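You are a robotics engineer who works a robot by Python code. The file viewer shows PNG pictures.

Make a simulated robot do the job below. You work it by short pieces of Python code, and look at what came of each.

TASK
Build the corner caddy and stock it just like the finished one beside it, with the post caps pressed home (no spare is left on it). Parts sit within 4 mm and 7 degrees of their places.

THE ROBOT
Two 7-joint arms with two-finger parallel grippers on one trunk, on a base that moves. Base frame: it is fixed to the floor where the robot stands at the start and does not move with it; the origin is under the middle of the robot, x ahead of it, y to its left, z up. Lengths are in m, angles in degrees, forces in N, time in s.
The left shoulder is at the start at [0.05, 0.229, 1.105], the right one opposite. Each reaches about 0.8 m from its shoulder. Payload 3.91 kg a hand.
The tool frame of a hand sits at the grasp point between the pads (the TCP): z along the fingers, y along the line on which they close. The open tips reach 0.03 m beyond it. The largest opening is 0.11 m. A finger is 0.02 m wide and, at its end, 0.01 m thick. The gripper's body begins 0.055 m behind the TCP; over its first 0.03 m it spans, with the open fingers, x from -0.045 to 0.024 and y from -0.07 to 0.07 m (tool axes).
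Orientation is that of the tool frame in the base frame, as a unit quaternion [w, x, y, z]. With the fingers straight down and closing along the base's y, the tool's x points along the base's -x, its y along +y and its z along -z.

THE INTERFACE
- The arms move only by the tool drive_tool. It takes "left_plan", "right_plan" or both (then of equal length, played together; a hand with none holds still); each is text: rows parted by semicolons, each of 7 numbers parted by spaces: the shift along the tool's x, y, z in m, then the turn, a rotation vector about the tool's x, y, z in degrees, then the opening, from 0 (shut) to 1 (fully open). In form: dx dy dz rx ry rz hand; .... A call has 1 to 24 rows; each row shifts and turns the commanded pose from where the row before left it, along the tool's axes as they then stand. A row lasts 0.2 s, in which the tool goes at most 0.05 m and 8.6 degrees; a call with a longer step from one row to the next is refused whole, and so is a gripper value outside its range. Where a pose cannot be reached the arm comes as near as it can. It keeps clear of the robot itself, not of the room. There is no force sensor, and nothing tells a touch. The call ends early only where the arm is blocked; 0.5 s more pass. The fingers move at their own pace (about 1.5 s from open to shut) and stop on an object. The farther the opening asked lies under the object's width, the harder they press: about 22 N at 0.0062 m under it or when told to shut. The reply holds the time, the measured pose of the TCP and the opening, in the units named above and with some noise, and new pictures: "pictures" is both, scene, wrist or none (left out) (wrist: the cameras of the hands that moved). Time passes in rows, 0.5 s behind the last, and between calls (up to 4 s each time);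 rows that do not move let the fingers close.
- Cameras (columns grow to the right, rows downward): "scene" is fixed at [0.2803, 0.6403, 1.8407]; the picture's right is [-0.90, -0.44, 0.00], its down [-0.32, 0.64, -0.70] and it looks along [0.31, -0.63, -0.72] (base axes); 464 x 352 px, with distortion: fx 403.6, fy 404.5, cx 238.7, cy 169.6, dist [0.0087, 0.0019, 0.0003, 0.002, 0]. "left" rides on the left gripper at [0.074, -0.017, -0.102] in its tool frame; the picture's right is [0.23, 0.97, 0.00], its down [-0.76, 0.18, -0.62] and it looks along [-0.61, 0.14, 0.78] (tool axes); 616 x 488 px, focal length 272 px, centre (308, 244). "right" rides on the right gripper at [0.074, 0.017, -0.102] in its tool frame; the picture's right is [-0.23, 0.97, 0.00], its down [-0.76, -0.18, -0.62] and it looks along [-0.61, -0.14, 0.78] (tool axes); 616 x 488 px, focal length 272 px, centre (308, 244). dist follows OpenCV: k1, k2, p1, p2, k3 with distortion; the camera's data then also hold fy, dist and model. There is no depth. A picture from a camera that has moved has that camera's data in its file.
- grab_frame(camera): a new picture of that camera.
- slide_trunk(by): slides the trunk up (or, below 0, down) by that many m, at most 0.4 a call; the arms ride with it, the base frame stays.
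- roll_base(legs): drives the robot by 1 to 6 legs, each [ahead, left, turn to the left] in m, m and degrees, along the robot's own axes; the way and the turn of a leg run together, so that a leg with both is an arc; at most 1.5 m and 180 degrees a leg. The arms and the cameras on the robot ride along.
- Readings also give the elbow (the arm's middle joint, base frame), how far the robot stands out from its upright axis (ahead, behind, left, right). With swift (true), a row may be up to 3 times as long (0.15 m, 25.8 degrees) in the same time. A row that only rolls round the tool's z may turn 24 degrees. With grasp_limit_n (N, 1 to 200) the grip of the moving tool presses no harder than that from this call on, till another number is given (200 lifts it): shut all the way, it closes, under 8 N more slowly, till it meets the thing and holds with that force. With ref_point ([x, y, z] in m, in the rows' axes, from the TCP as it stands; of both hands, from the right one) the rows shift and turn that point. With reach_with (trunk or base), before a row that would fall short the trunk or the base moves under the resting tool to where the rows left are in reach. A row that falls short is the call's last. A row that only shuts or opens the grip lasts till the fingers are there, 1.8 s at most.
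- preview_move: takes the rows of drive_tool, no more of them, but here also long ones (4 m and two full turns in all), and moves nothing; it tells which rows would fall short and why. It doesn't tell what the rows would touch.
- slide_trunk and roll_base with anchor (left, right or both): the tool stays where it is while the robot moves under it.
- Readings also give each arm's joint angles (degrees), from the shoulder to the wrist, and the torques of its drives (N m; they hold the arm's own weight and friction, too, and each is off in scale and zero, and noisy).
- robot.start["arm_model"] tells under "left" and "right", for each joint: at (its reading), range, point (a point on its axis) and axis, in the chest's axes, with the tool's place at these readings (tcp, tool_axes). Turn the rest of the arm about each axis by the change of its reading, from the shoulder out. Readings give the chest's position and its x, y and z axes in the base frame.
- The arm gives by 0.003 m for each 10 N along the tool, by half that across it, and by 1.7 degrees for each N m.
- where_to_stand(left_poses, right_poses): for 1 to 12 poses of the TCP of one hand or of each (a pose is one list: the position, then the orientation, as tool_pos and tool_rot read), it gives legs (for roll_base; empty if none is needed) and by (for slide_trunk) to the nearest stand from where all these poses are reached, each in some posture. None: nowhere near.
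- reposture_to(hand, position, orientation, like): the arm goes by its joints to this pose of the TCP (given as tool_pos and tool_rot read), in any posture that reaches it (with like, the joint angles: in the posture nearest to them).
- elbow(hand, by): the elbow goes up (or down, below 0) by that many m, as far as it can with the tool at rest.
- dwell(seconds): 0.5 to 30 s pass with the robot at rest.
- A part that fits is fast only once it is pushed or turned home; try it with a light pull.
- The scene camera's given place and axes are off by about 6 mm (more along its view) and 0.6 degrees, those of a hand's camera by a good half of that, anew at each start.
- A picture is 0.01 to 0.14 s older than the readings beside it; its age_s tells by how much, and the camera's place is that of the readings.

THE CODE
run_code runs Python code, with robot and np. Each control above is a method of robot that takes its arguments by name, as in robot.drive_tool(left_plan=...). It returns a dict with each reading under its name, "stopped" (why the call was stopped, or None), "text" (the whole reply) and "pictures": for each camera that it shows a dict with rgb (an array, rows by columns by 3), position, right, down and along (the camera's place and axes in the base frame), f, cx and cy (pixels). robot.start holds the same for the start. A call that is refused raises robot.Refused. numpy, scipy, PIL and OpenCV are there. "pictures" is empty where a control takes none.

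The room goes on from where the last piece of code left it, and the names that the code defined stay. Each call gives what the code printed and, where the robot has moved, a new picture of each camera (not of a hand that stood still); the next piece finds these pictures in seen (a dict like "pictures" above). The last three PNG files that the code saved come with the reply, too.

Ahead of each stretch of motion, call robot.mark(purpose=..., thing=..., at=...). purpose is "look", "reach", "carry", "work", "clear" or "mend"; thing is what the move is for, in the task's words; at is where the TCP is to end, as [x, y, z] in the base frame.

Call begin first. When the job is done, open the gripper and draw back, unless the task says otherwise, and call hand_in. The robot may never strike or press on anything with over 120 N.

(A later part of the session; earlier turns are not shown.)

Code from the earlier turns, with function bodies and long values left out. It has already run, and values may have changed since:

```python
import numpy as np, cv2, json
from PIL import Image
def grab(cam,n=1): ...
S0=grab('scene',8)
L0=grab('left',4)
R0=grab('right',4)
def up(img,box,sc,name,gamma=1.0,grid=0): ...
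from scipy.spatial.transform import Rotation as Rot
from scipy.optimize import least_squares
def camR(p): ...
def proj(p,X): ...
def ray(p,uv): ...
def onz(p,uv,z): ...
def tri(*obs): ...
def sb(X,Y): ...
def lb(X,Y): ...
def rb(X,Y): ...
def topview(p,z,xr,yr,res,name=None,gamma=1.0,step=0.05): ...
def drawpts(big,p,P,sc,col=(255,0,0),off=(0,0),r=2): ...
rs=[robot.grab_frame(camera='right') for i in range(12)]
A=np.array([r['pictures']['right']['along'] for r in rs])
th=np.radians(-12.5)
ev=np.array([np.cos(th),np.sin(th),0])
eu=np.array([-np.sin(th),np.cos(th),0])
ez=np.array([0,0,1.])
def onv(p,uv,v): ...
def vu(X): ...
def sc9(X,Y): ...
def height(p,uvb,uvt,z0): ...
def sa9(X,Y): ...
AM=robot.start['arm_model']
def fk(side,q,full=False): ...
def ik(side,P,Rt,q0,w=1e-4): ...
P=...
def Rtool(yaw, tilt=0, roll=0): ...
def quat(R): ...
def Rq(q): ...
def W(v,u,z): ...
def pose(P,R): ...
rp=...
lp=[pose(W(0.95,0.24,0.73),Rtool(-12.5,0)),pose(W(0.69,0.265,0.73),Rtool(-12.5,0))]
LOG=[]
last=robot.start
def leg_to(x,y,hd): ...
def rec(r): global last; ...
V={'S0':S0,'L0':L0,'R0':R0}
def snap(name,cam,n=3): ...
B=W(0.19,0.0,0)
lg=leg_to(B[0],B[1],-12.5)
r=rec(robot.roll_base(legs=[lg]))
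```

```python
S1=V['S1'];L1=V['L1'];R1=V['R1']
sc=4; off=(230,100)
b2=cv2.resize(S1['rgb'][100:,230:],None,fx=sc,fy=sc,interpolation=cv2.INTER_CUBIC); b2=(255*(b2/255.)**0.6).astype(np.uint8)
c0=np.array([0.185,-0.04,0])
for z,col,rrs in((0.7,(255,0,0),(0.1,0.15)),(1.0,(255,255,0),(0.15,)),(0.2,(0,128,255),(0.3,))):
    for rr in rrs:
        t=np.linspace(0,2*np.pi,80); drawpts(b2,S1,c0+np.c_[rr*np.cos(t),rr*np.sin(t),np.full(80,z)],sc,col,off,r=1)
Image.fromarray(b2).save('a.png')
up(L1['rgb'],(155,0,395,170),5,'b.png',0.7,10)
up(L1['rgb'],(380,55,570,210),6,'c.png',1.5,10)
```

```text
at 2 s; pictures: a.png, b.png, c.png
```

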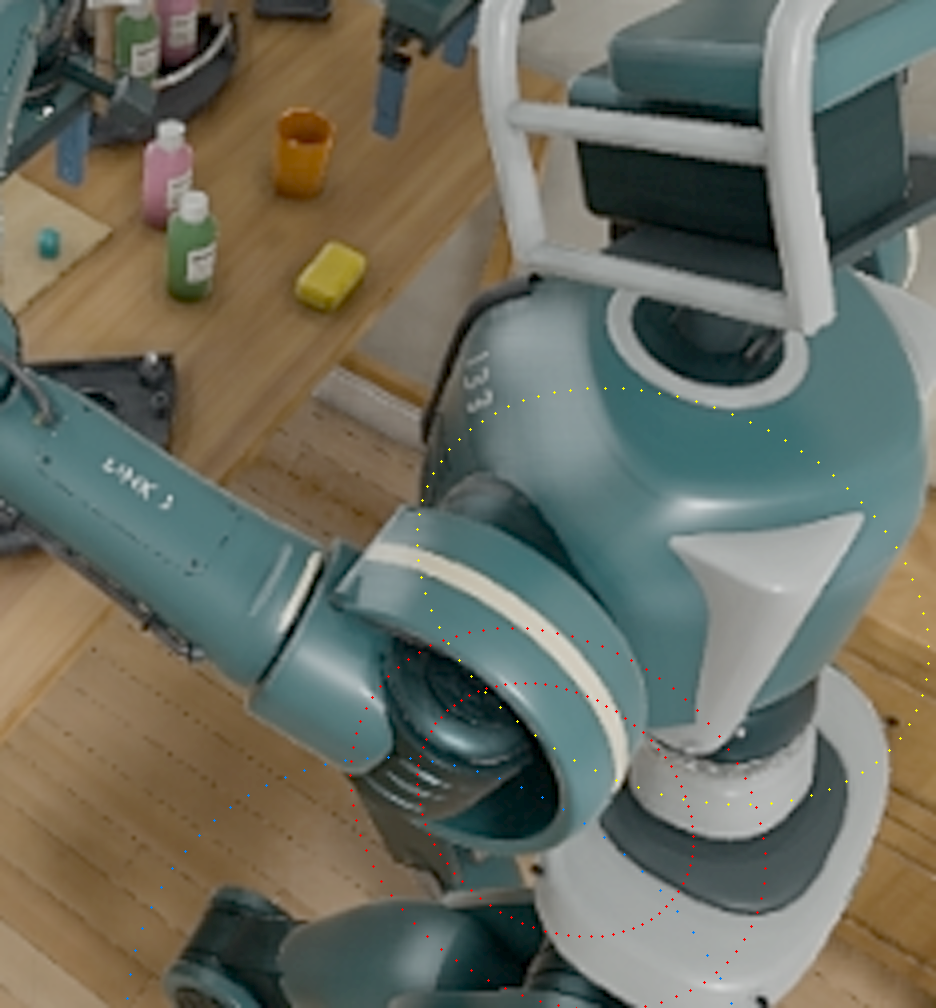

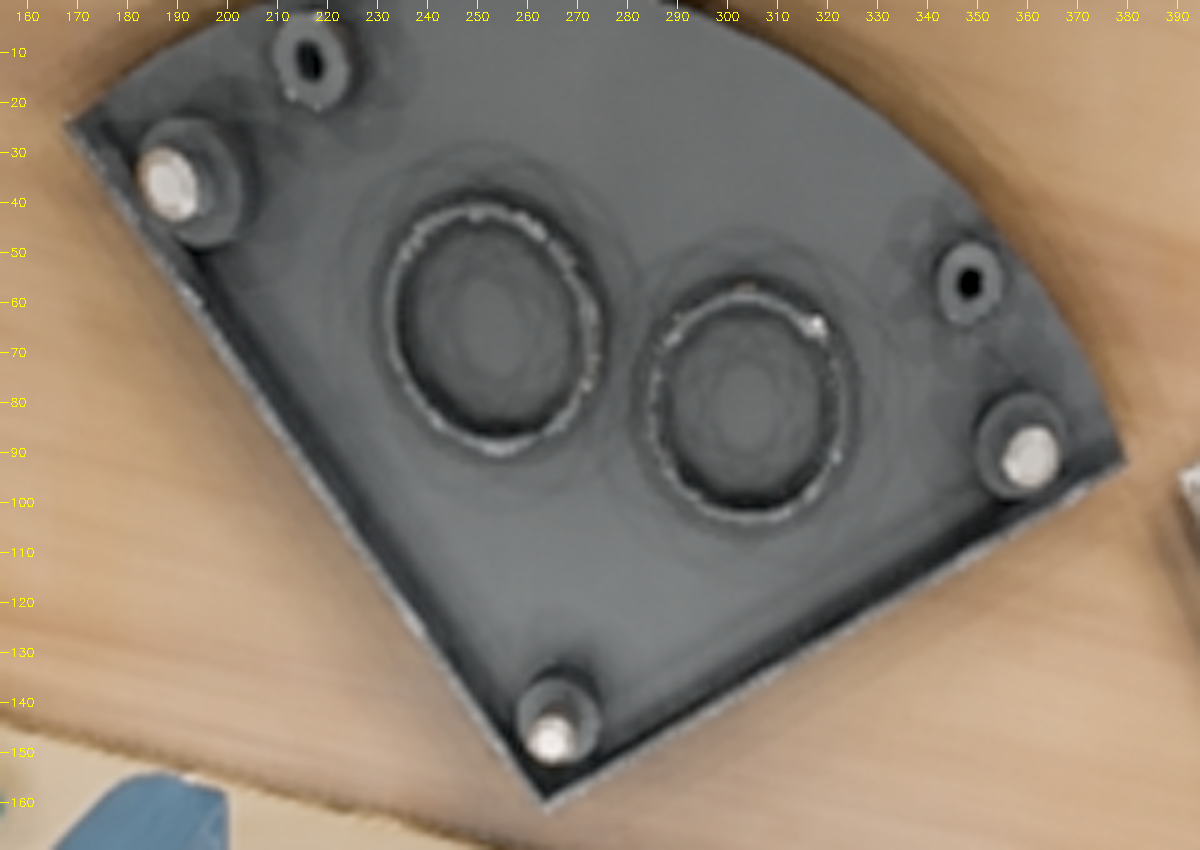

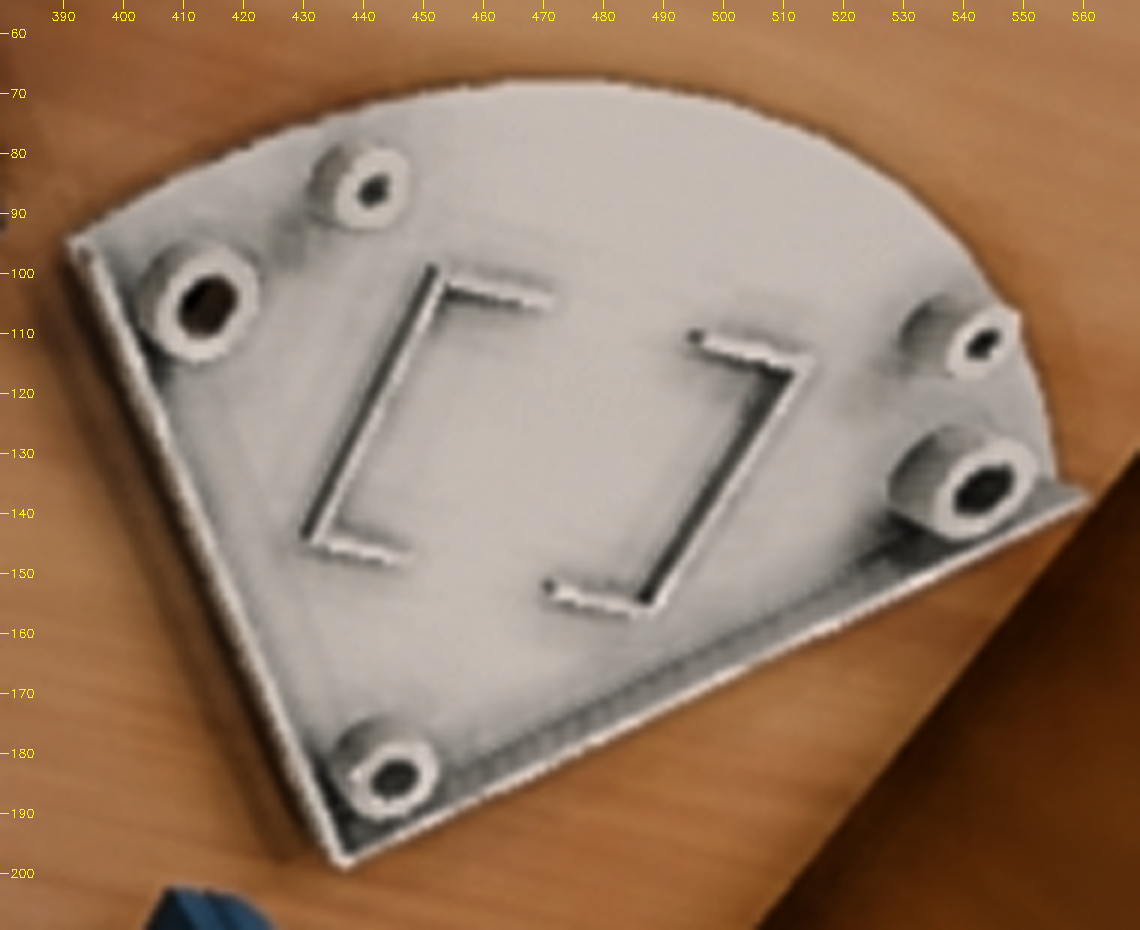

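```python
up(R1['rgb'],(466,66,616,296),5,'a.png',0.6,10)
up(R1['rgb'],(215,105,455,315),5,'b.png',0.8,10)
up(L1['rgb'],(0,15,330,285),4,'c.png',1,10)
```

```text
at 2 s; pictures: a.png, b.png, c.png
```

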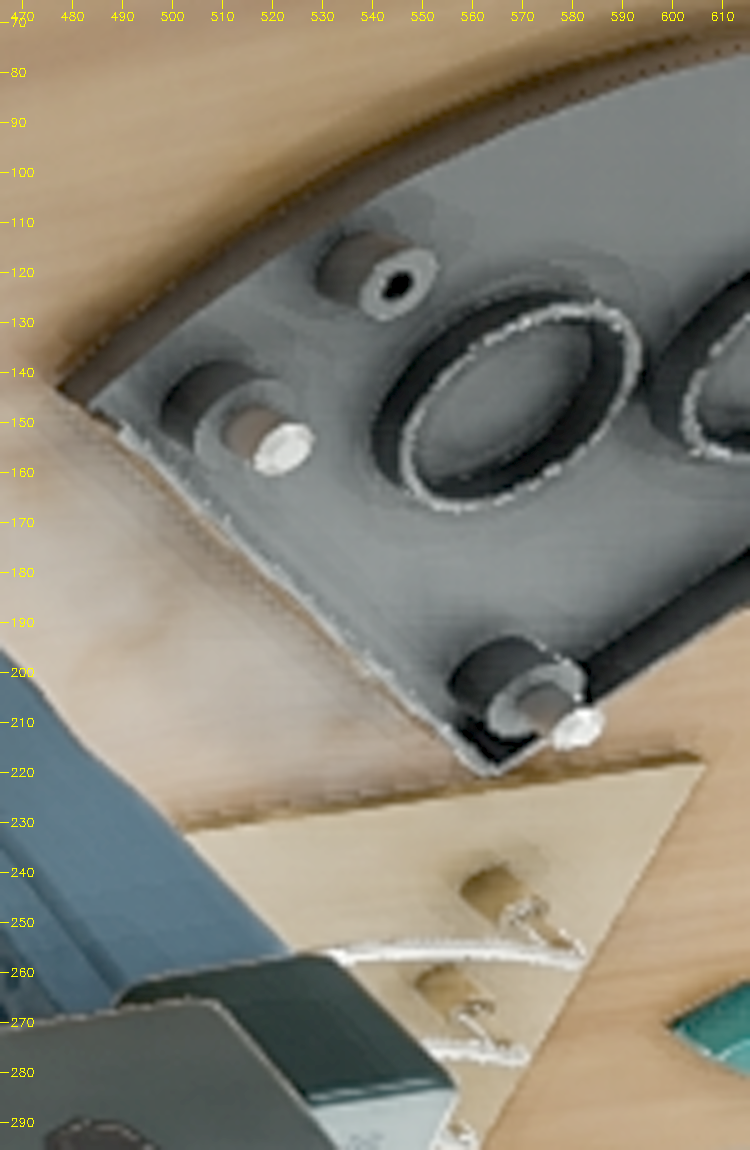

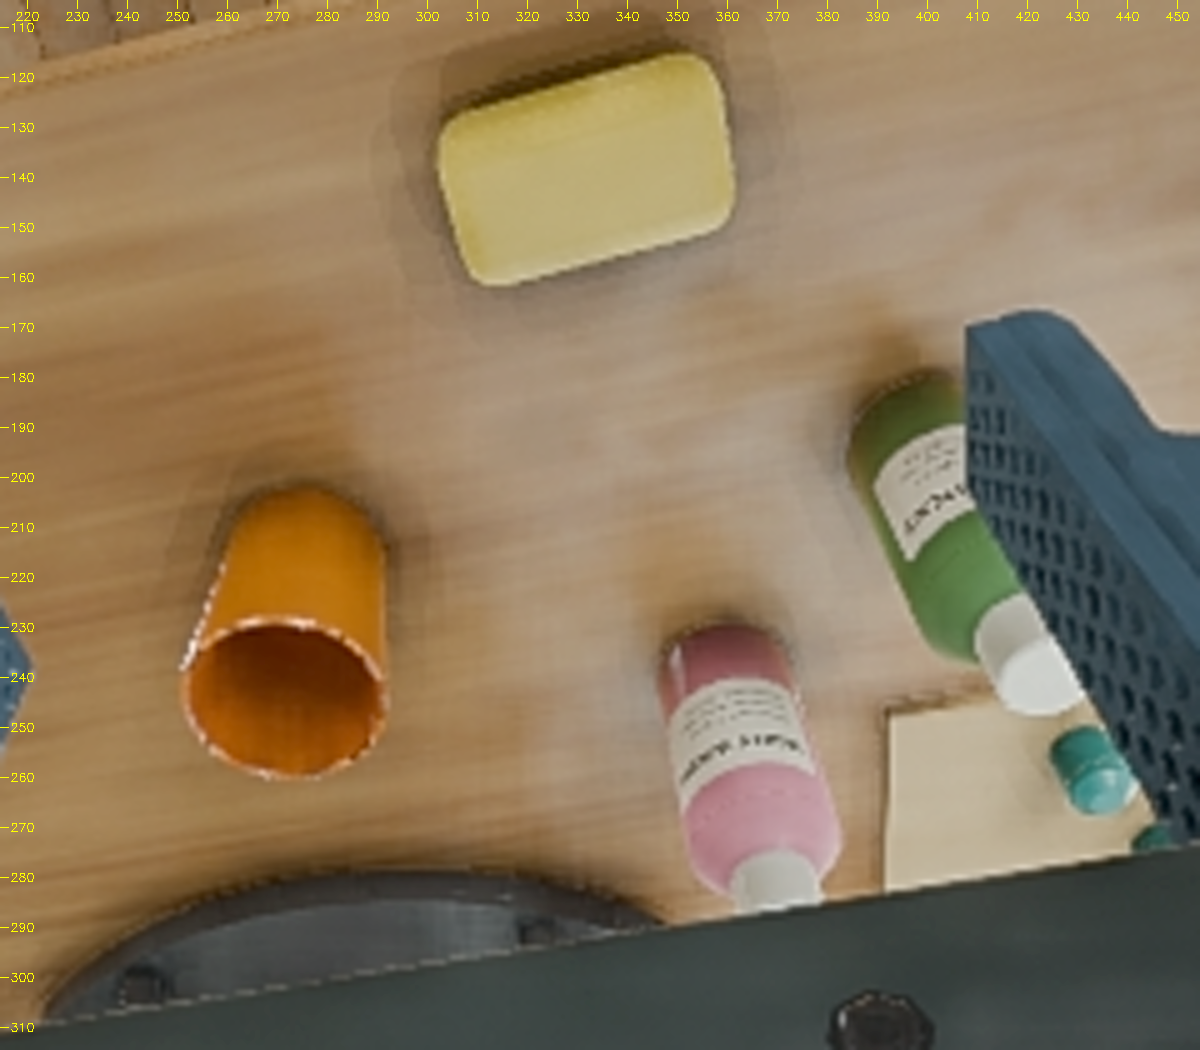

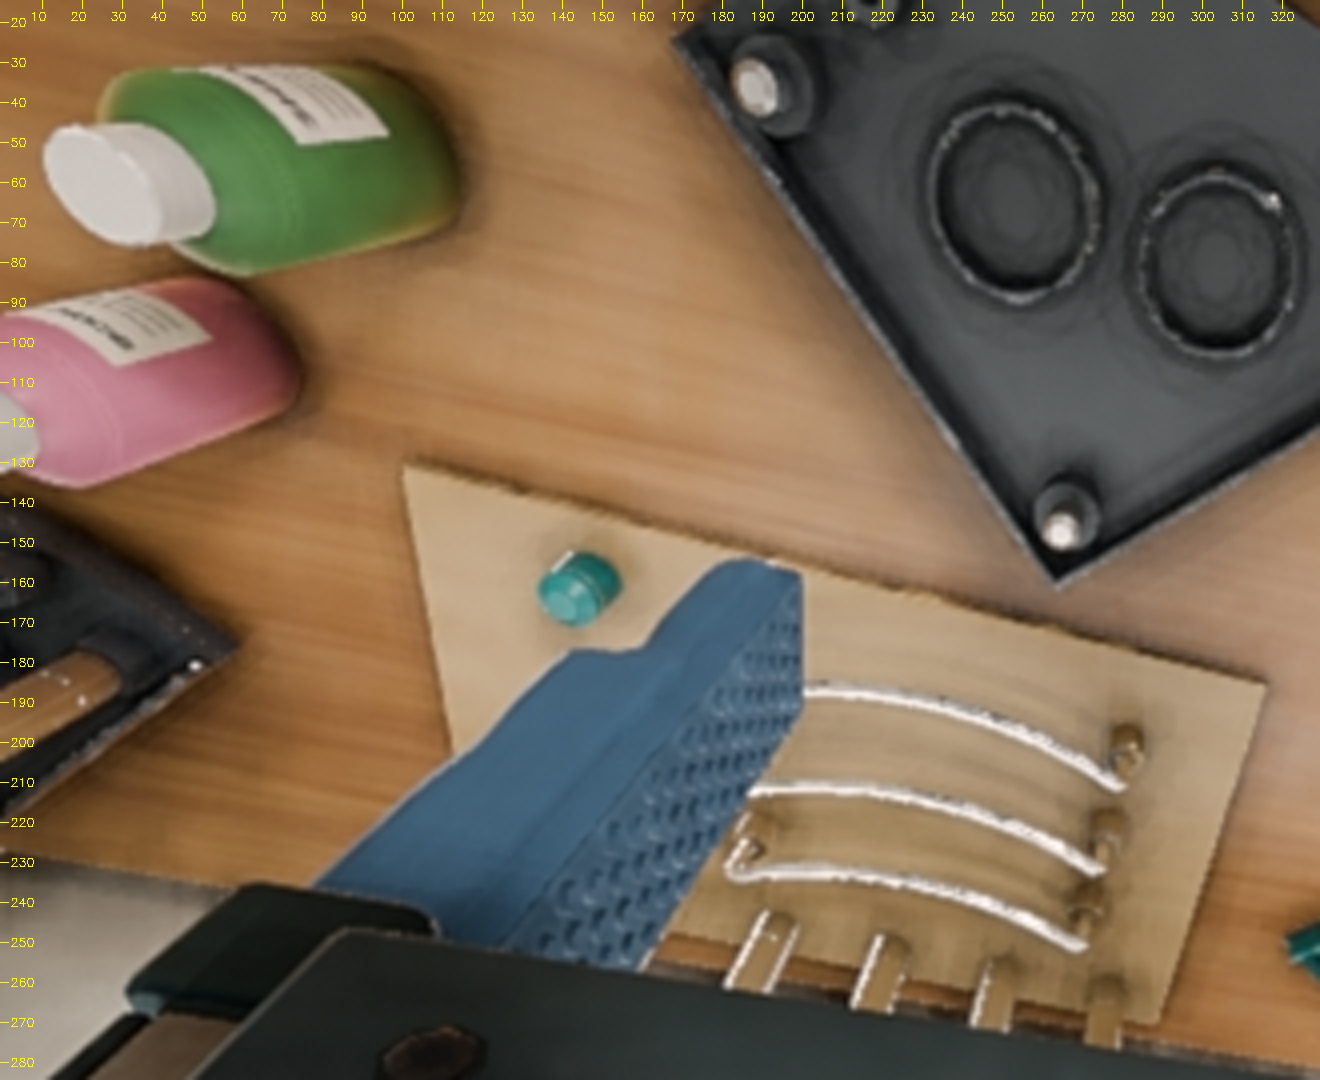

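```python
OBS={}
def ob(view,box,sc,sig=0.4,**pts):
    for n,(X,Y) in pts.items(): OBS[(view,n)]=(np.array([box[0]+X/sc,box[1]+Y/sc]),sig)
ob('L1',(155,0),5,pinA=(167,184),pinB=(1031,455),pinC=(551,738),brA=(311,61),brB=(969,283))
ob('L1',(155,0),5,0.8,dcC=(546,811),dcA=(66,124),dcB=(1127,461))
ob('L1',(380,55),6,wA=(207,305),wB=(983,489),wC=(395,778),wrA=(374,190),wrB=(982,343))
ob('L1',(380,55),6,0.8,wcC=(344,870),wcA=(66,240),wcB=(1092,494))
ob('L1',(0,15),4,0.7,bdR=(402,465),bdL=(1267,684),cap1=(564,603),gtop=(104,186))
ob('R1',(466,66),5,pinA=(283,447),pinC=(578,727),brA=(396,286))
ob('R1',(466,66),5,0.8,dcC=(490,777),dcA=(119,431),bdL=(706,763))
ob('R1',(215,105),5,0.8,bdR=(888,714),cap1=(1104,792),gtop=(1040,678),cuptop=(285,699))
ob('L0',(0,90),3,0.6,wA=(849,366),wC=(937,528),wB=(1144,474),wrA=(909,342),wrB=(1136,430),pinB=(702,333),pinA=(265,147),brA=(348,106),brB=(677,253))
ob('L0',(0,90),3,1.0,bdR=(22,258),bdL=(628,474),cap1=(128,358),dcA=(220,99),wcA=(803,330),wcC=(921,555),wcB=(1184,484),dcB=(762,333))
ob('R0',(80,190),2.6,0.8,wA=(1272,163),wC=(1338,262),wrA=(1340,128),pinA=(846,188),brA=(895,136),brB=(1148,140))
ob('S0',(90,95),5,0.5,wA=(612,760),wC=(390,791),wB=(392,997),wrA=(623,808),wrB=(457,991),pinB=(700,651),brB=(757,661),pinC=(687,487))
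ob('S0',(150,100),9,0.7,bdR=(973,517),bdL=(435,966),cap1=(832,531))
ob('S0',(230,100),4,0.7,gtop=(194,199),cuptop=(304,125))
ZG=[['pinA','pinB','pinC'],['brA','brB'],['wA','wB','wC'],['wrA','wrB'],['bdL','bdR'],['dcA','dcB','dcC'],['wcA','wcB','wcC']]
CAL={c:np.zeros(6) for c in('scene','left','right')}; VD={}
def adj(p,cal,vd=None):
    R=camR(p); q=dict(p)
    pos=p['position']+cal[:3]@R; R2=Rot.from_rotvec(cal[3:]).as_matrix()@R
    if vd is not None: pos=pos+vd[:3]; R2=R2@Rot.from_rotvec(vd[3:]).as_matrix().T
    q['position']=pos; q['right'],q['down'],q['along']=R2; return q
def C(name): p=V[name]; return adj(p,CAL[p['cam']],VD.get(name))
PT={}
def BA(verbose=True,extra=None):
    from collections import Counter
    cnt=Counter(n for v,n in OBS); names=[n for n in cnt if cnt[n]>=2]
    obs=[(v,n) for v,n in OBS if n in names]; views=sorted({v for v,n in obs if V[v]['cam']!='scene'})
    for n in names:
        if n not in PT: PT[n]=tri(*[(C(v),OBS[v,m][0]) for v,m in obs if m==n])[0]
    cams=['scene','left','right']; byv={}
    for v,n in obs: byv.setdefault(v,[]).append(n)
    x0=np.concatenate([CAL[c] for c in cams]+[VD.get(v,np.zeros(6)) for v in views]+[PT[n] for n in names])
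    def un(x):
        cal={c:x[6*i:6*i+6] for i,c in enumerate(cams)}; o=18
        vd={v:x[o+6*i:o+6*i+6] for i,v in enumerate(views)}; o+=6*len(views)
        return cal,vd,{n:x[o+3*i:o+3*i+3] for i,n in enumerate(names)}
    def f(x):
        cal,vd,pt=un(x); r=[]
        for v,ns in byv.items():
            p=adj(V[v],cal[V[v]['cam']],vd.get(v))
            r.append(((proj(p,np.array([pt[n] for n in ns]))-np.array([OBS[v,n][0] for n in ns]))/np.array([OBS[v,n][1] for n in ns])[:,None]).ravel())
        r.append(cal['scene']/np.r_[.005,.005,.008,[np.radians(.5)]*3])
        for c in cams[1:]: r.append(cal[c]/np.r_[.003,.003,.004,[np.radians(.3)]*3])
        for v in views: r.append(vd[v]/np.r_[[.0007]*3,[np.radians(.06)]*3])
        for g in ZG:
            z=np.array([pt[n][2] for n in g if n in pt])
            if len(z)>1: r.append((z-z.mean())/0.0002)
        if extra: r.append(extra(cal,vd,pt))
        return np.concatenate(r)
    o=least_squares(f,x0,x_scale=0.001,loss='soft_l1',f_scale=2.0)
    cal,vd,pt=un(o.x); CAL.update(cal); VD.update(vd); PT.update(pt)
    sd=np.sqrt(np.diag(np.linalg.inv(o.jac.T@o.jac))); cs,vs,ps=un(sd)
    if verbose:
        print('cost',o.cost,len(o.fun)-len(x0))
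        for c in cams: print(c,cal[c][:3]*1000,np.degrees(cal[c][3:]),'+-',(cs[c][:3]*1000).round(1),np.degrees(cs[c][3:]).round(2))
        for v in views: print(v,(vd[v][:3]*1000).round(1),np.degrees(vd[v][3:]).round(2))
        for n in names: print(n,pt[n],(ps[n]*1000).round(1),{v:round(float(np.linalg.norm(proj(C(v),pt[n])[0]-OBS[v,n][0])),1) for v,m in obs if m==n})
BA()
for a,b in(('pinA','pinB'),('pinA','pinC'),('pinB','pinC'),('wA','wB'),('wA','wC'),('wB','wC'),('brA','brB'),('wrA','wrB')): print(a,b,np.linalg.norm(PT[a]-PT[b]))
```

```text
cost 14.22195186740365 87
scene [ 1.3069 -1.8162  0.0551] [-0.3431 -0.3005 -0.6046] +- [4.6 4.6 6. ] [0.2  0.2  0.27]
left [0.2614 1.1137 3.3734] [-0.0239 -0.0979 -0.003 ] +- [2.3 2.4 3.2] [0.21 0.17 0.16]
right [-0.4055 -1.7236 -3.1035] [-0.0237 -0.1294  0.0646] +- [2.2 2.4 3.2] [0.22 0.2  0.19]
L0 [-0.2 -0.1 -0.1] [0.   0.01 0.  ]
L1 [0.3 0.1 0.1] [ 0.   -0.01 -0.  ]
R0 [ 0.1 -0.  -0. ] [ 0.   -0.01 -0.01]
R1 [-0.3  0.1  0. ] [0.   0.01 0.02]
pinA [ 0.608  -0.2719  0.7691] [2.9 2.2 3.6] {'L1': 0.2, 'R1': 0.3, 'L0': 0.1, 'R0': 0.8}
pinB [ 0.6594 -0.072   0.7691] [3.2 2.5 3.6] {'L1': 0.2, 'L0': 0.6, 'S0': 0.3}
pinC [ 0.7306 -0.197   0.7691] [3.3 2.5 3.6] {'L1': 0.1, 'R1': 0.1, 'S0': 0.4}
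brA [ 0.5865 -0.2399  0.7543] [2.9 2.2 3.6] {'L1': 0.3, 'R1': 0.2, 'L0': 0.2, 'R0': 0.2}
brB [ 0.6253 -0.0894  0.7543] [3.1 2.5 3.6] {'L1': 0.1, 'L0': 0.2, 'R0': 0.6, 'S0': 0.2}
dcC [ 0.7593 -0.2037  0.7506] [3.6 2.6 3.8] {'L1': 0.2, 'R1': 0.2}
dcA [ 0.598  -0.2988  0.7506] [2.9 2.3 3.8] {'L1': 0.1, 'R1': 0.1, 'L0': 0.3}
dcB [ 0.6636 -0.0433  0.7506] [3.3 2.8 3.8] {'L1': 0.4, 'L0': 0.8}
wA [0.6819 0.0096 0.7371] [3.3 2.7 3.8] {'L1': 0.1, 'L0': 0.5, 'R0': 0.2, 'S0': 0.2}
wB [0.7208 0.2116 0.7371] [3.7 3.4 3.8] {'L1': 0.0, 'L0': 0.2, 'S0': 0.0}
wC [0.7996 0.0918 0.7371] [3.8 3.1 3.8] {'L1': 0.2, 'L0': 0.5, 'R0': 0.1, 'S0': 0.2}
wrA [0.658  0.0401 0.7384] [3.3 2.8 3.8] {'L1': 0.1, 'L0': 0.1, 'R0': 0.2, 'S0': 0.2}
wrB [0.6876 0.1921 0.7384] [3.6 3.3 3.8] {'L1': 0.0, 'L0': 0.1, 'S0': 0.1}
wcC [0.8314 0.0889 0.732 ] [4.5 3.6 4.7] {'L1': 0.3, 'L0': 0.7}
wcA [ 0.6695 -0.0234  0.732 ] [3.4 2.9 4.7] {'L1': 0.6, 'L0': 1.6}
wcB [0.7238 0.244  0.732 ] [4.  4.4 4.7] {'L1': 0.3, 'L0': 1.1}
bdR [ 0.7244 -0.4496  0.7238] [3.4 2.8 4. ] {'L1': 0.2, 'R1': 0.5, 'L0': 1.1, 'S0': 0.4}
bdL [ 0.8114 -0.1219  0.7238] [3.9 2.8 4. ] {'L1': 0.4, 'R1': 0.5, 'L0': 0.8, 'S0': 0.2}
cap1 [ 0.7659 -0.3922  0.7496] [3.7 2.7 4.1] {'L1': 0.8, 'R1': 0.4, 'L0': 1.4, 'S0': 0.4}
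gtop [ 0.6279 -0.4137  0.8324] [2.9 2.4 3.6] {'L1': 0.6, 'R1': 0.9, 'S0': 0.3}
cuptop [ 0.5812 -0.6005  0.795 ] [4.8 4.6 7.1] {'R1': 0.2, 'S0': 0.5}
pinA pinB 0.20640105614151036
pinA pinC 0.1436194506185575
pinB pinC 0.14387349006979946
wA wB 0.20574193559718573
wA wC 0.14350398710569193
wB wC 0.14338278361955797
brA brB 0.1554756908070178
wrA wrB 0.15484279498395584
at 2 s; pictures: none, as the robot has not moved
```

```python
def tool_of(p):
    # nominal tool pose implied by a hand camera's given pose
    s=1 if p['cam']=='right' else -1
    rd=p['read']; Rt=Rq(rd[p['cam']+'_tool_rot']); Pt=np.array(rd[p['cam']+'_tool_pos'])
    return Pt,Rt
for n in('L0','L1','R0','R1'):
    Pt,Rt=tool_of(V[n]); print(n,(V[n]['position']-Pt)@Rt*1000,(camR(V[n])@Rt).ravel())
def crop(img,box,sc,gamma=1):
    x0,y0,x1,y1=box
    im=cv2.resize(img[y0:y1,x0:x1],None,fx=sc,fy=sc,interpolation=cv2.INTER_CUBIC)
    return np.ascontiguousarray((255*(im/255.)**gamma).astype(np.uint8))
out=[]
for n,boxes in(('R0',[(175,200,235,260),(395,155,455,215)]),('L0',[(155,145,215,205),(380,190,440,250)])):
    row=[]
    for b in boxes:
        im=crop(V[n]['rgb'],b,9,0.7); Pt,Rt=tool_of(V[n])
        pts=np.array([[x,y,z] for x in(-.01,.01) for y in(-.055,.055,-.065,.065) for z in(0.03,0.02)])
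        drawpts(im,V[n],Pt+pts@Rt.T,9,(255,0,0),b[:2],3); row.append(im)
    out.append(np.hstack(row))
Image.fromarray(np.vstack(out)).save('a.png')
```

```text
L0 [  73.796   -17.196  -102.0824] [ 0.2272  0.9739  0.0019 -0.7625  0.179  -0.6217 -0.6058  0.1397  0.7833]
L1 [  74.6441  -19.4926 -102.5   ] [ 0.2287  0.9735  0.     -0.7609  0.1787 -0.6237 -0.6072  0.1426  0.7817]
R0 [  74.5   14.4 -102.7] [-0.2269  0.9739 -0.0004 -0.7617 -0.1778 -0.6231 -0.6069 -0.1411  0.7822]
R1 [  73.7358   15.6137 -100.457 ] [-0.2268  0.974   0.0002 -0.7603 -0.1769 -0.6251 -0.6087 -0.142   0.7805]
at 2 s; pictures: a.png
```

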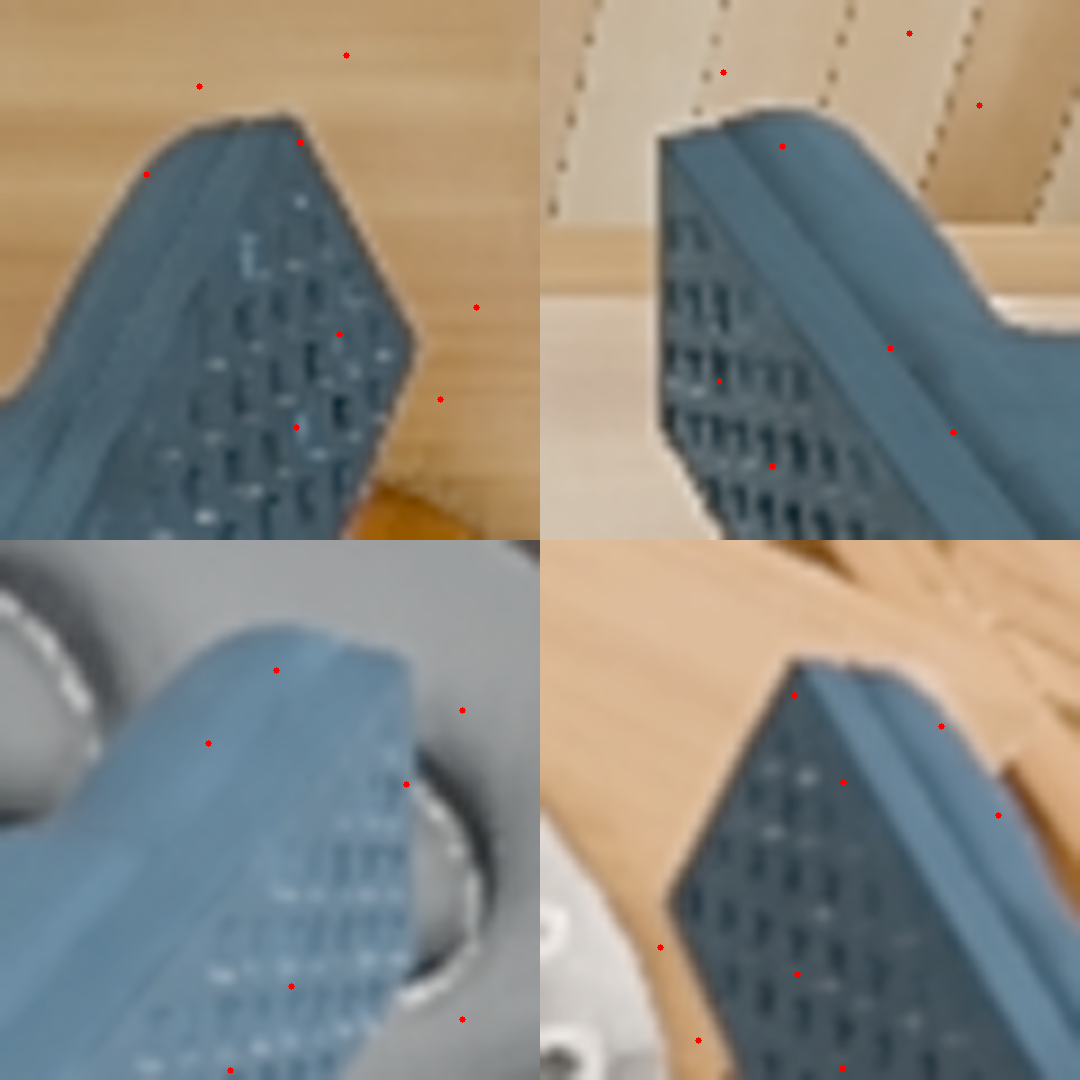

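```python
def nomcam(side):
    s=1 if side=='right' else -1
    al=np.array([-0.6071,-s*0.1413,0.7820]); al/=np.linalg.norm(al); rt=np.array([-s*0.2270,0.9739,0]); rt-=al*(rt@al); rt/=np.linalg.norm(rt)
    return dict(position=np.array([0.074,s*0.017,-0.102]),right=rt,down=np.cross(al,rt),along=al,f=272.3,cx=308.,cy=244.)
TIP={'right':(0.1095,[((.01,-1),(207.9,212.8)),((-.01,-1),(221.4,238.1)),((.01,1),(408.3,170.4)),((-.01,1),(408.2,201.8))]),
     'left':(0.11,[((.01,-1),(200.7,158.4)),((-.01,-1),(200.9,190.0)),((.01,1),(408.0,203.2)),((-.01,1),(394.0,230.1))])}
for side in TIP:
    w,ob_=TIP[side]
    def f(x):
        p=adj(nomcam(side),np.r_[x[:3],CAL[side][3:]])
        return (proj(p,[[x[3]*np.sign(a),s*w/2,0.03] for (a,s),uv in ob_])-np.array([uv for _,uv in ob_])).ravel()
    o=least_squares(f,[0,0,0,0.01],x_scale=.001); print(side,o.x*1000,o.fun)
```

```text
right [ 0.6242 -2.5459  0.0753  9.1875] [-0.1422 -0.2876  0.0598 -0.1437 -0.0241  0.2948  0.1101  0.0915]
left [0.524  2.3767 4.2364 8.9714] [-0.1607 -0.0017  0.0273  0.7366 -0.0229 -0.0076  0.1872 -0.8069]
at 2 s; pictures: none, as the robot has not moved
```

```python
TIP['left'][1][1]=((-.01,-1),(200.9,189.0))
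def extra(cal,vd,pt):
    r=[]
    for side in TIP:
        w,ob_=TIP[side]; p=adj(nomcam(side),cal[side])
        r.append((proj(p,[[0.009*np.sign(a),s*w/2,0.03] for (a,s),uv in ob_])-np.array([uv for _,uv in ob_])).ravel()/0.8)
    return np.concatenate(r)
BA(extra=extra)
def circ(c,r,n=60,R=None):
    t=np.linspace(0,2*np.pi,n,endpoint=False); P=np.c_[r*np.cos(t),r*np.sin(t),np.zeros(n)]
    return np.array(c)+(P if R is None else P@R.T)
def fitcirc(obs,c0,r0,fixz=None):
    # obs: list of (cam, [uv...]) points on a horizontal circle
    def f(x):
        z=x[2] if fixz is None else fixz
        return np.concatenate([[np.linalg.norm(onz(p,uv,z)[:2]-x[:2])-x[3] for uv in uvs] for p,uvs in obs])
    o=least_squares(f,np.r_[c0,r0],x_scale=.001); 
    if fixz is not None: o.x[2]=fixz
    return o.x,np.std(o.fun)*1000
def px(box,sc,*pts): return [np.array([box[0]+X/sc,box[1]+Y/sc]) for X,Y in pts]
rA=fitcirc([(C('L1'),px((155,0),5,(485,209),(392,310),(500,449),(592,335),(420,235),(555,250),(425,405),(570,415))),(C('R1'),px((466,66),5,(590,305),(634,360),(406,450),(460,507),(480,345),(560,465)))],[0.64,-0.2,0.745],0.022)
print('ringA',rA)
rB=fitcirc([(C('L1'),px((155,0),5,(747,296),(655,405),(747,518),(841,410),(680,325),(818,326),(685,490),(815,490)))],[0.65,-0.15,0.745],0.022,rA[0][2]); print('ringB',rB)
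print('model front',[vu(onz(C('R1'),uv,0.718)) for uv in px((215,105),5,(40,1015),(200,900),(400,868),(660,925))])
print('table',[vu(onz(C('R1'),uv,0.718)) for uv in [(30,170),(300,104),(600,24),(130,282)]])
print('green bottom',vu(onz(C('L1'),(114.5,57),0.718)))
print('pink top',height(C('S1'),(230+167/4,100+213/4),(230+170/4,100+129/4),0.718), onz(C('S1'),(230+170/4,100+129/4),PT['gtop'][2]))
for n in PT: print(n,vu(PT[n]))
```

```text
cost 18.483686648867845 103
scene [ 1.0759 -1.7282 -0.7396] [-0.3275 -0.2431 -0.6358] +- [4.5 4.5 5.2] [0.19 0.19 0.22]
left [0.3667 2.4634 4.3699] [-0.0534 -0.1564  0.0068] +- [0.5 0.6 0.6] [0.2  0.16 0.12]
right [ 0.1618 -2.7154 -0.1338] [ 0.0708 -0.2717 -0.0242] +- [0.5 0.6 0.6] [0.19 0.14 0.13]
L0 [-0.3 -0.1 -0.2] [ 0.    0.01 -0.  ]
L1 [ 0.4  0.2 -0.2] [ 0.01 -0.01 -0.01]
R0 [ 0.2 -0.2  0.1] [-0.   -0.01 -0.01]
R1 [-0.2  0.1  0.2] [ 0.01 -0.    0.02]
pinA [ 0.6096 -0.2715  0.7682] [1.2 0.8 1.4] {'L1': 0.2, 'R1': 0.3, 'L0': 0.1, 'R0': 0.4}
pinB [ 0.661  -0.0712  0.7682] [1.3 1.  1.4] {'L1': 0.2, 'L0': 0.7, 'S0': 0.3}
pinC [ 0.7324 -0.1964  0.7682] [1.5 0.9 1.4] {'L1': 0.1, 'R1': 0.1, 'S0': 0.4}
brA [ 0.5881 -0.2395  0.7533] [1.2 0.8 1.4] {'L1': 0.3, 'R1': 0.3, 'L0': 0.2, 'R0': 0.5}
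brB [ 0.6269 -0.0886  0.7533] [1.3 0.9 1.4] {'L1': 0.1, 'L0': 0.1, 'R0': 0.6, 'S0': 0.2}
dcC [ 0.761  -0.203   0.7497] [1.9 1.2 1.7] {'L1': 0.2, 'R1': 0.1}
dcA [ 0.5996 -0.2985  0.7498] [1.3 1.  1.7] {'L1': 0.1, 'R1': 0.1, 'L0': 0.3}
dcB [ 0.6652 -0.0425  0.7497] [1.6 1.3 1.7] {'L1': 0.4, 'L0': 0.8}
wA [0.6834 0.0105 0.7365] [1.5 1.2 1.7] {'L1': 0.1, 'L0': 0.5, 'R0': 0.2, 'S0': 0.2}
wB [0.7223 0.2129 0.7365] [1.8 1.9 1.7] {'L1': 0.0, 'L0': 0.2, 'S0': 0.1}
wC [0.8012 0.0928 0.7365] [2.  1.5 1.7] {'L1': 0.1, 'L0': 0.5, 'R0': 0.3, 'S0': 0.2}
wrA [0.6595 0.041  0.7377] [1.5 1.2 1.7] {'L1': 0.1, 'L0': 0.1, 'R0': 0.3, 'S0': 0.2}
wrB [0.689  0.1933 0.7377] [1.7 1.8 1.7] {'L1': 0.0, 'L0': 0.1, 'S0': 0.1}
wcC [0.8331 0.09   0.7312] [3.  2.3 3.2] {'L1': 0.3, 'L0': 0.7}
wcA [ 0.671  -0.0225  0.7312] [1.7 1.6 3.2] {'L1': 0.6, 'L0': 1.6}
wcB [0.7252 0.2454 0.7312] [2.3 3.3 3.2] {'L1': 0.3, 'L0': 1.1}
bdR [ 0.726  -0.4488  0.7232] [1.9 1.6 2.1] {'L1': 0.3, 'R1': 0.6, 'L0': 1.1, 'S0': 0.4}
bdL [ 0.8131 -0.1211  0.7232] [2.2 1.4 2.1] {'L1': 0.4, 'R1': 0.6, 'L0': 0.9, 'S0': 0.2}
cap1 [ 0.7675 -0.3915  0.7489] [2.1 1.4 2.3] {'L1': 0.9, 'R1': 0.5, 'L0': 1.4, 'S0': 0.4}
gtop [ 0.6295 -0.4134  0.8314] [1.3 1.1 1.6] {'L1': 0.4, 'R1': 0.5, 'S0': 0.2}
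cuptop [ 0.5821 -0.5988  0.7946] [3.9 3.5 5.9] {'R1': 0.3, 'S0': 0.6}
ringA (array([ 0.6394, -0.2058,  0.7463,  0.0249]), np.float64(0.37036469907994674))
ringB (array([ 0.6554, -0.1417,  0.7463,  0.0248]), np.float64(0.5314152844434095))
model front [array([ 0.897, -0.64 ,  0.718]), array([ 0.8446, -0.5487,  0.718 ]), array([ 0.8451, -0.467 ,  0.718 ]), array([ 0.9007, -0.3731,  0.718 ])]
table [array([ 0.5453, -0.7794,  0.718 ]), array([ 0.549 , -0.3831,  0.718 ]), array([ 0.5458, -0.0539,  0.718 ]), array([ 0.7809, -0.7838,  0.718 ])]
green bottom [ 0.7031 -0.2451  0.718 ]
pink top (array([ 0.6867, -0.5008,  0.718 ]), np.float64(0.8289999999999877), np.float64(0.7607594904421556)) [ 0.6885 -0.4969  0.8314]
pinA [ 0.6539 -0.1331  0.7682]
pinB [0.6608 0.0735 0.7682]
pinC [ 0.7575 -0.0333  0.7682]
brA [ 0.626  -0.1066  0.7533]
brB [0.6312 0.0491 0.7533]
dcC [ 0.787  -0.0335  0.7497]
dcA [ 0.65   -0.1616  0.7498]
dcB [0.6586 0.1025 0.7497]
wA [0.6649 0.1581 0.7365]
wB [0.6591 0.3642 0.7365]
wC [0.7621 0.264  0.7365]
wrA [0.635  0.1828 0.7377]
wrB [0.6308 0.3379 0.7377]
wcC [0.7938 0.2682 0.7312]
wcA [0.66   0.1232 0.7312]
wcB [0.6549 0.3965 0.7312]
bdR [ 0.8059 -0.2811  0.7232]
bdL [0.82   0.0577 0.7232]
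cap1 [ 0.8341 -0.2161  0.7489]
gtop [ 0.704  -0.2674  0.8314]
cuptop [ 0.6979 -0.4587  0.7946]
at 2 s; pictures: none, as the robot has not moved
```

```python
from scipy.spatial.transform import Slerp
from scipy.ndimage import gaussian_filter1d
H0=-12.5
def RT(yaw=0,tilt=0,roll=0): return Rtool(H0+yaw,tilt,roll)
def meas(side,r=None):
    r=r or last; return np.array(r[side+'_tool_pos']),Rq(r[side+'_tool_rot'])
def camtool(p):
    n=nomcam(p['cam']); Rt=camR(p).T@camR(n); U,_,Vt=np.linalg.svd(Rt); Rt=U@Vt
    return p['position']-Rt@n['position'],Rt
def ravg(Rs): return Rot.from_matrix(np.array(Rs)).mean().as_matrix()
CMD={};G={'left':1.0,'right':1.0}
for side,n in(('left','L1'),('right','R1')):
    a=meas(side);b=camtool(V[n]); CMD[side]=((a[0]+b[0])/2,ravg([a[1],b[1]]))
def sample(side,wps,vmax=0.045,wmax=7.8,blend=0.03,acc=0.022,nmin=0,vend=None):
    # wps: list of (P,R,g); returns poses at the rows' ends on a rounded polyline with ramps
    P=[CMD[side][0]];R=[CMD[side][1]];g=[G[side]]
    for w in wps:
        P.append(np.array(w[0],float) if w[0] is not None else P[-1]); R.append(w[1] if w[1] is not None else R[-1]); g.append(w[2] if len(w)>2 and w[2] is not None else g[-1])
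    k=vmax/wmax
    L=[max(np.linalg.norm(P[i+1]-P[i]),k*np.degrees(Rot.from_matrix(R[i].T@R[i+1]).magnitude()),1e-5) for i in range(len(P)-1)]
    s=np.r_[0,np.cumsum(L)]; sl=Slerp(s,Rot.from_matrix(np.array(R))); P=np.array(P)
    def lin(t): t=min(max(t,0),s[-1]); return np.array([np.interp(t,s,P[:,j]) for j in range(3)]),sl(t).as_matrix(),np.interp(t,s,g)
    def at(t):
        for i in range(1,len(s)-1):
            b=min(blend,L[i-1]/2,L[i]/2)
            if abs(t-s[i])<b:
                a=(t-s[i]+b)/(2*b); A=lin(s[i]-b+a*b);B=lin(s[i]+a*b)
                return (1-a)*A[0]+a*B[0],Slerp([0,1],Rot.from_matrix([A[1],B[1]]))(a).as_matrix(),lin(t)[2]
        return lin(t)
    n=max(1,nmin); ve=vend or acc*0.6
    while True:
        st=np.array([min(vmax,acc*(i+0.8),ve+acc*(n-1-i)*0.8) for i in range(n)])
        if st.sum()>=s[-1]-1e-9: break
        n+=1
    return [at(t) for t in np.cumsum(st)*s[-1]/st.sum()]
def rows(side,poses,start=None):
    P,R=start or CMD[side]; out=[]
    for p,r,g in poses:
        d=np.round(R.T@(p-P),5); w=np.round(Rot.from_matrix(R.T@r).as_rotvec(degrees=True),3)
        out.append(' '.join('%.5f'%x for x in d)+' '+' '.join('%.3f'%x for x in w)+' %.4f'%min(1,max(0,g)))
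        P=P+R@d; R=R@Rot.from_rotvec(w,degrees=True).as_matrix()
    return out,(P,R)
def plan(left=None,right=None,hold=0,**kw):
    w={s:x for s,x in(('left',left),('right',right)) if x}
    n=max(len(sample(s,x,**kw)) for s,x in w.items())
    pl={s:sample(s,x,**{**kw,'nmin':n}) for s,x in w.items()}
    for s in pl: pl[s]+= [pl[s][-1]]*hold
    return pl
def prev(pl):
    a={}
    for s,ps in pl.items():
        if len(ps)>24: ps=[ps[int(round(i))] for i in np.linspace(0,len(ps)-1,24)]
        a[s+'_plan']='; '.join(rows(s,ps)[0])
    r=robot.preview_move(**a); print(len(list(pl.values())[0]),'rows:',r['text']); return r
def status(side):
    P,R=meas(side); Pc,Rc=CMD[side]
    d=P-Pc; e=Rot.from_matrix(R@Rc.T).as_rotvec(degrees=True)
    print(side,'vuz',vu(P),'err mm',(vu(d)*1000).round(1),'deg',vu(e).round(2),'w',last[side+'_gripper_width'],'q',last[side+'_joint angles'],'tq',last[side+'_joint torques'])
def run(pl,**kw):
    n=len(list(pl.values())[0]); nc=-(-n//24); cuts=np.linspace(0,n,nc+1).round().astype(int)
    for a,b in zip(cuts[:-1],cuts[1:]):
        args={};ends={}
        for s,ps in pl.items():
            rw,ends[s]=rows(s,ps[a:b]); args[s+'_plan']='; '.join(rw)
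        r=rec(robot.drive_tool(pictures='none',**args,**kw))
        for s in pl: CMD[s]=ends[s]; G[s]=pl[s][b-1][2]
        LOG[-1]['cmd']={s:CMD[s] for s in CMD}
        if r['stopped']:
            print('STOPPED',r['text']); break
    extra_=[k for k in r if k not in robot.start and k not in('pictures',)]
    if extra_: print({k:r[k] for k in extra_})
    for s in pl: status(s)
    print('t',r['time_s'],'chest',r['chest position'])
    return r
def mark(purpose,thing,P): robot.mark(purpose=purpose,thing=thing,at=[round(float(x),4) for x in P])
gt=PT['gtop']
pl=plan(left=[(W(0.68,0.25,1.03),RT(0))],right=[(np.r_[gt[:2],0.895],RT(0),0.5)])
prev(pl)
```

```text
8 rows: every row is in reach
at 2 s; pictures: scene
```

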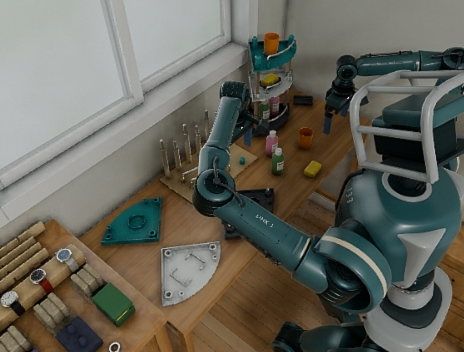

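```python
mark('reach','green bottle',np.r_[gt[:2],0.843])
r=run(pl)
snap('R2','right');snap('L2','left');snap('S2','scene',4)
for side,n in(('left','L2'),('right','R2')):
    b=camtool(V[n]); print(side,'camtool-cmd',(vu(b[0]-CMD[side][0])*1000).round(1),vu(Rot.from_matrix(b[1]@CMD[side][1].T).as_rotvec(degrees=True)).round(2))
def show(view,box,sc,name,marks=(),gamma=1.0,grid=10,pts=()):
    im=crop(V[view]['rgb'],box,sc,gamma); p=C(view); x0,y0,x1,y1=box
    for m in marks:
        P,col=(m if isinstance(m,tuple) else (m,(255,0,0)))
        drawpts(im,p,np.atleast_2d(P),sc,col,box[:2],1)
    for n in pts:
        u,v=proj(p,PT[n])[0]; X,Y=int((u-x0)*sc),int((v-y0)*sc); cv2.drawMarker(im,(X,Y),(255,0,0),cv2.MARKER_CROSS,7,1); cv2.putText(im,n,(X+25,Y-15),0,0.45,(255,255,0),1)
    if name: Image.fromarray(im).save(name)
    return im
show('R2',(200,40,420,290),4,'a.png',[circ(gt,0.012),circ(np.r_[gt[:2],0.718],0.0215)])
show('L2',(0,0,400,270),3.5,'b.png',pts=list(PT))
```

```text
{"left joints allow a turn about the tool's z of": [30.0, -310.0], "right joints allow a turn about the tool's z of": [140.0, -210.0]}
left vuz [0.6819 0.2518 1.0312] err mm [1.9 1.8 1.2] deg [ 0.    0.   -0.13] w 0.11 q [103.5, 47.3, -88.4, 91.0, -80.5, 101.3, -135.2] tq [8.39, -2.4, 8.06, 0.36, -0.04, -0.03, -0.02]
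right vuz [ 0.7049 -0.2665  0.8957] err mm [0.9 0.9 0.7] deg [-0.02  0.23 -0.13] w 0.0549 q [-59.0, 145.1, 36.8, 88.1, 120.6, -60.4, 32.8] tq [13.97, 2.78, 5.48, -2.33, 0.09, 0.06, 0.05]
t 4.1 chest [0.186, -0.0399, 1.1054]
left camtool-cmd [ 1.8  0.3 -0.3] [-0.04  0.03 -0.11]
right camtool-cmd [0.9 0.8 2.6] [ 0.09  0.12 -0.1 ]
at 4 s; pictures: scene, right, left, a.png, b.png
```

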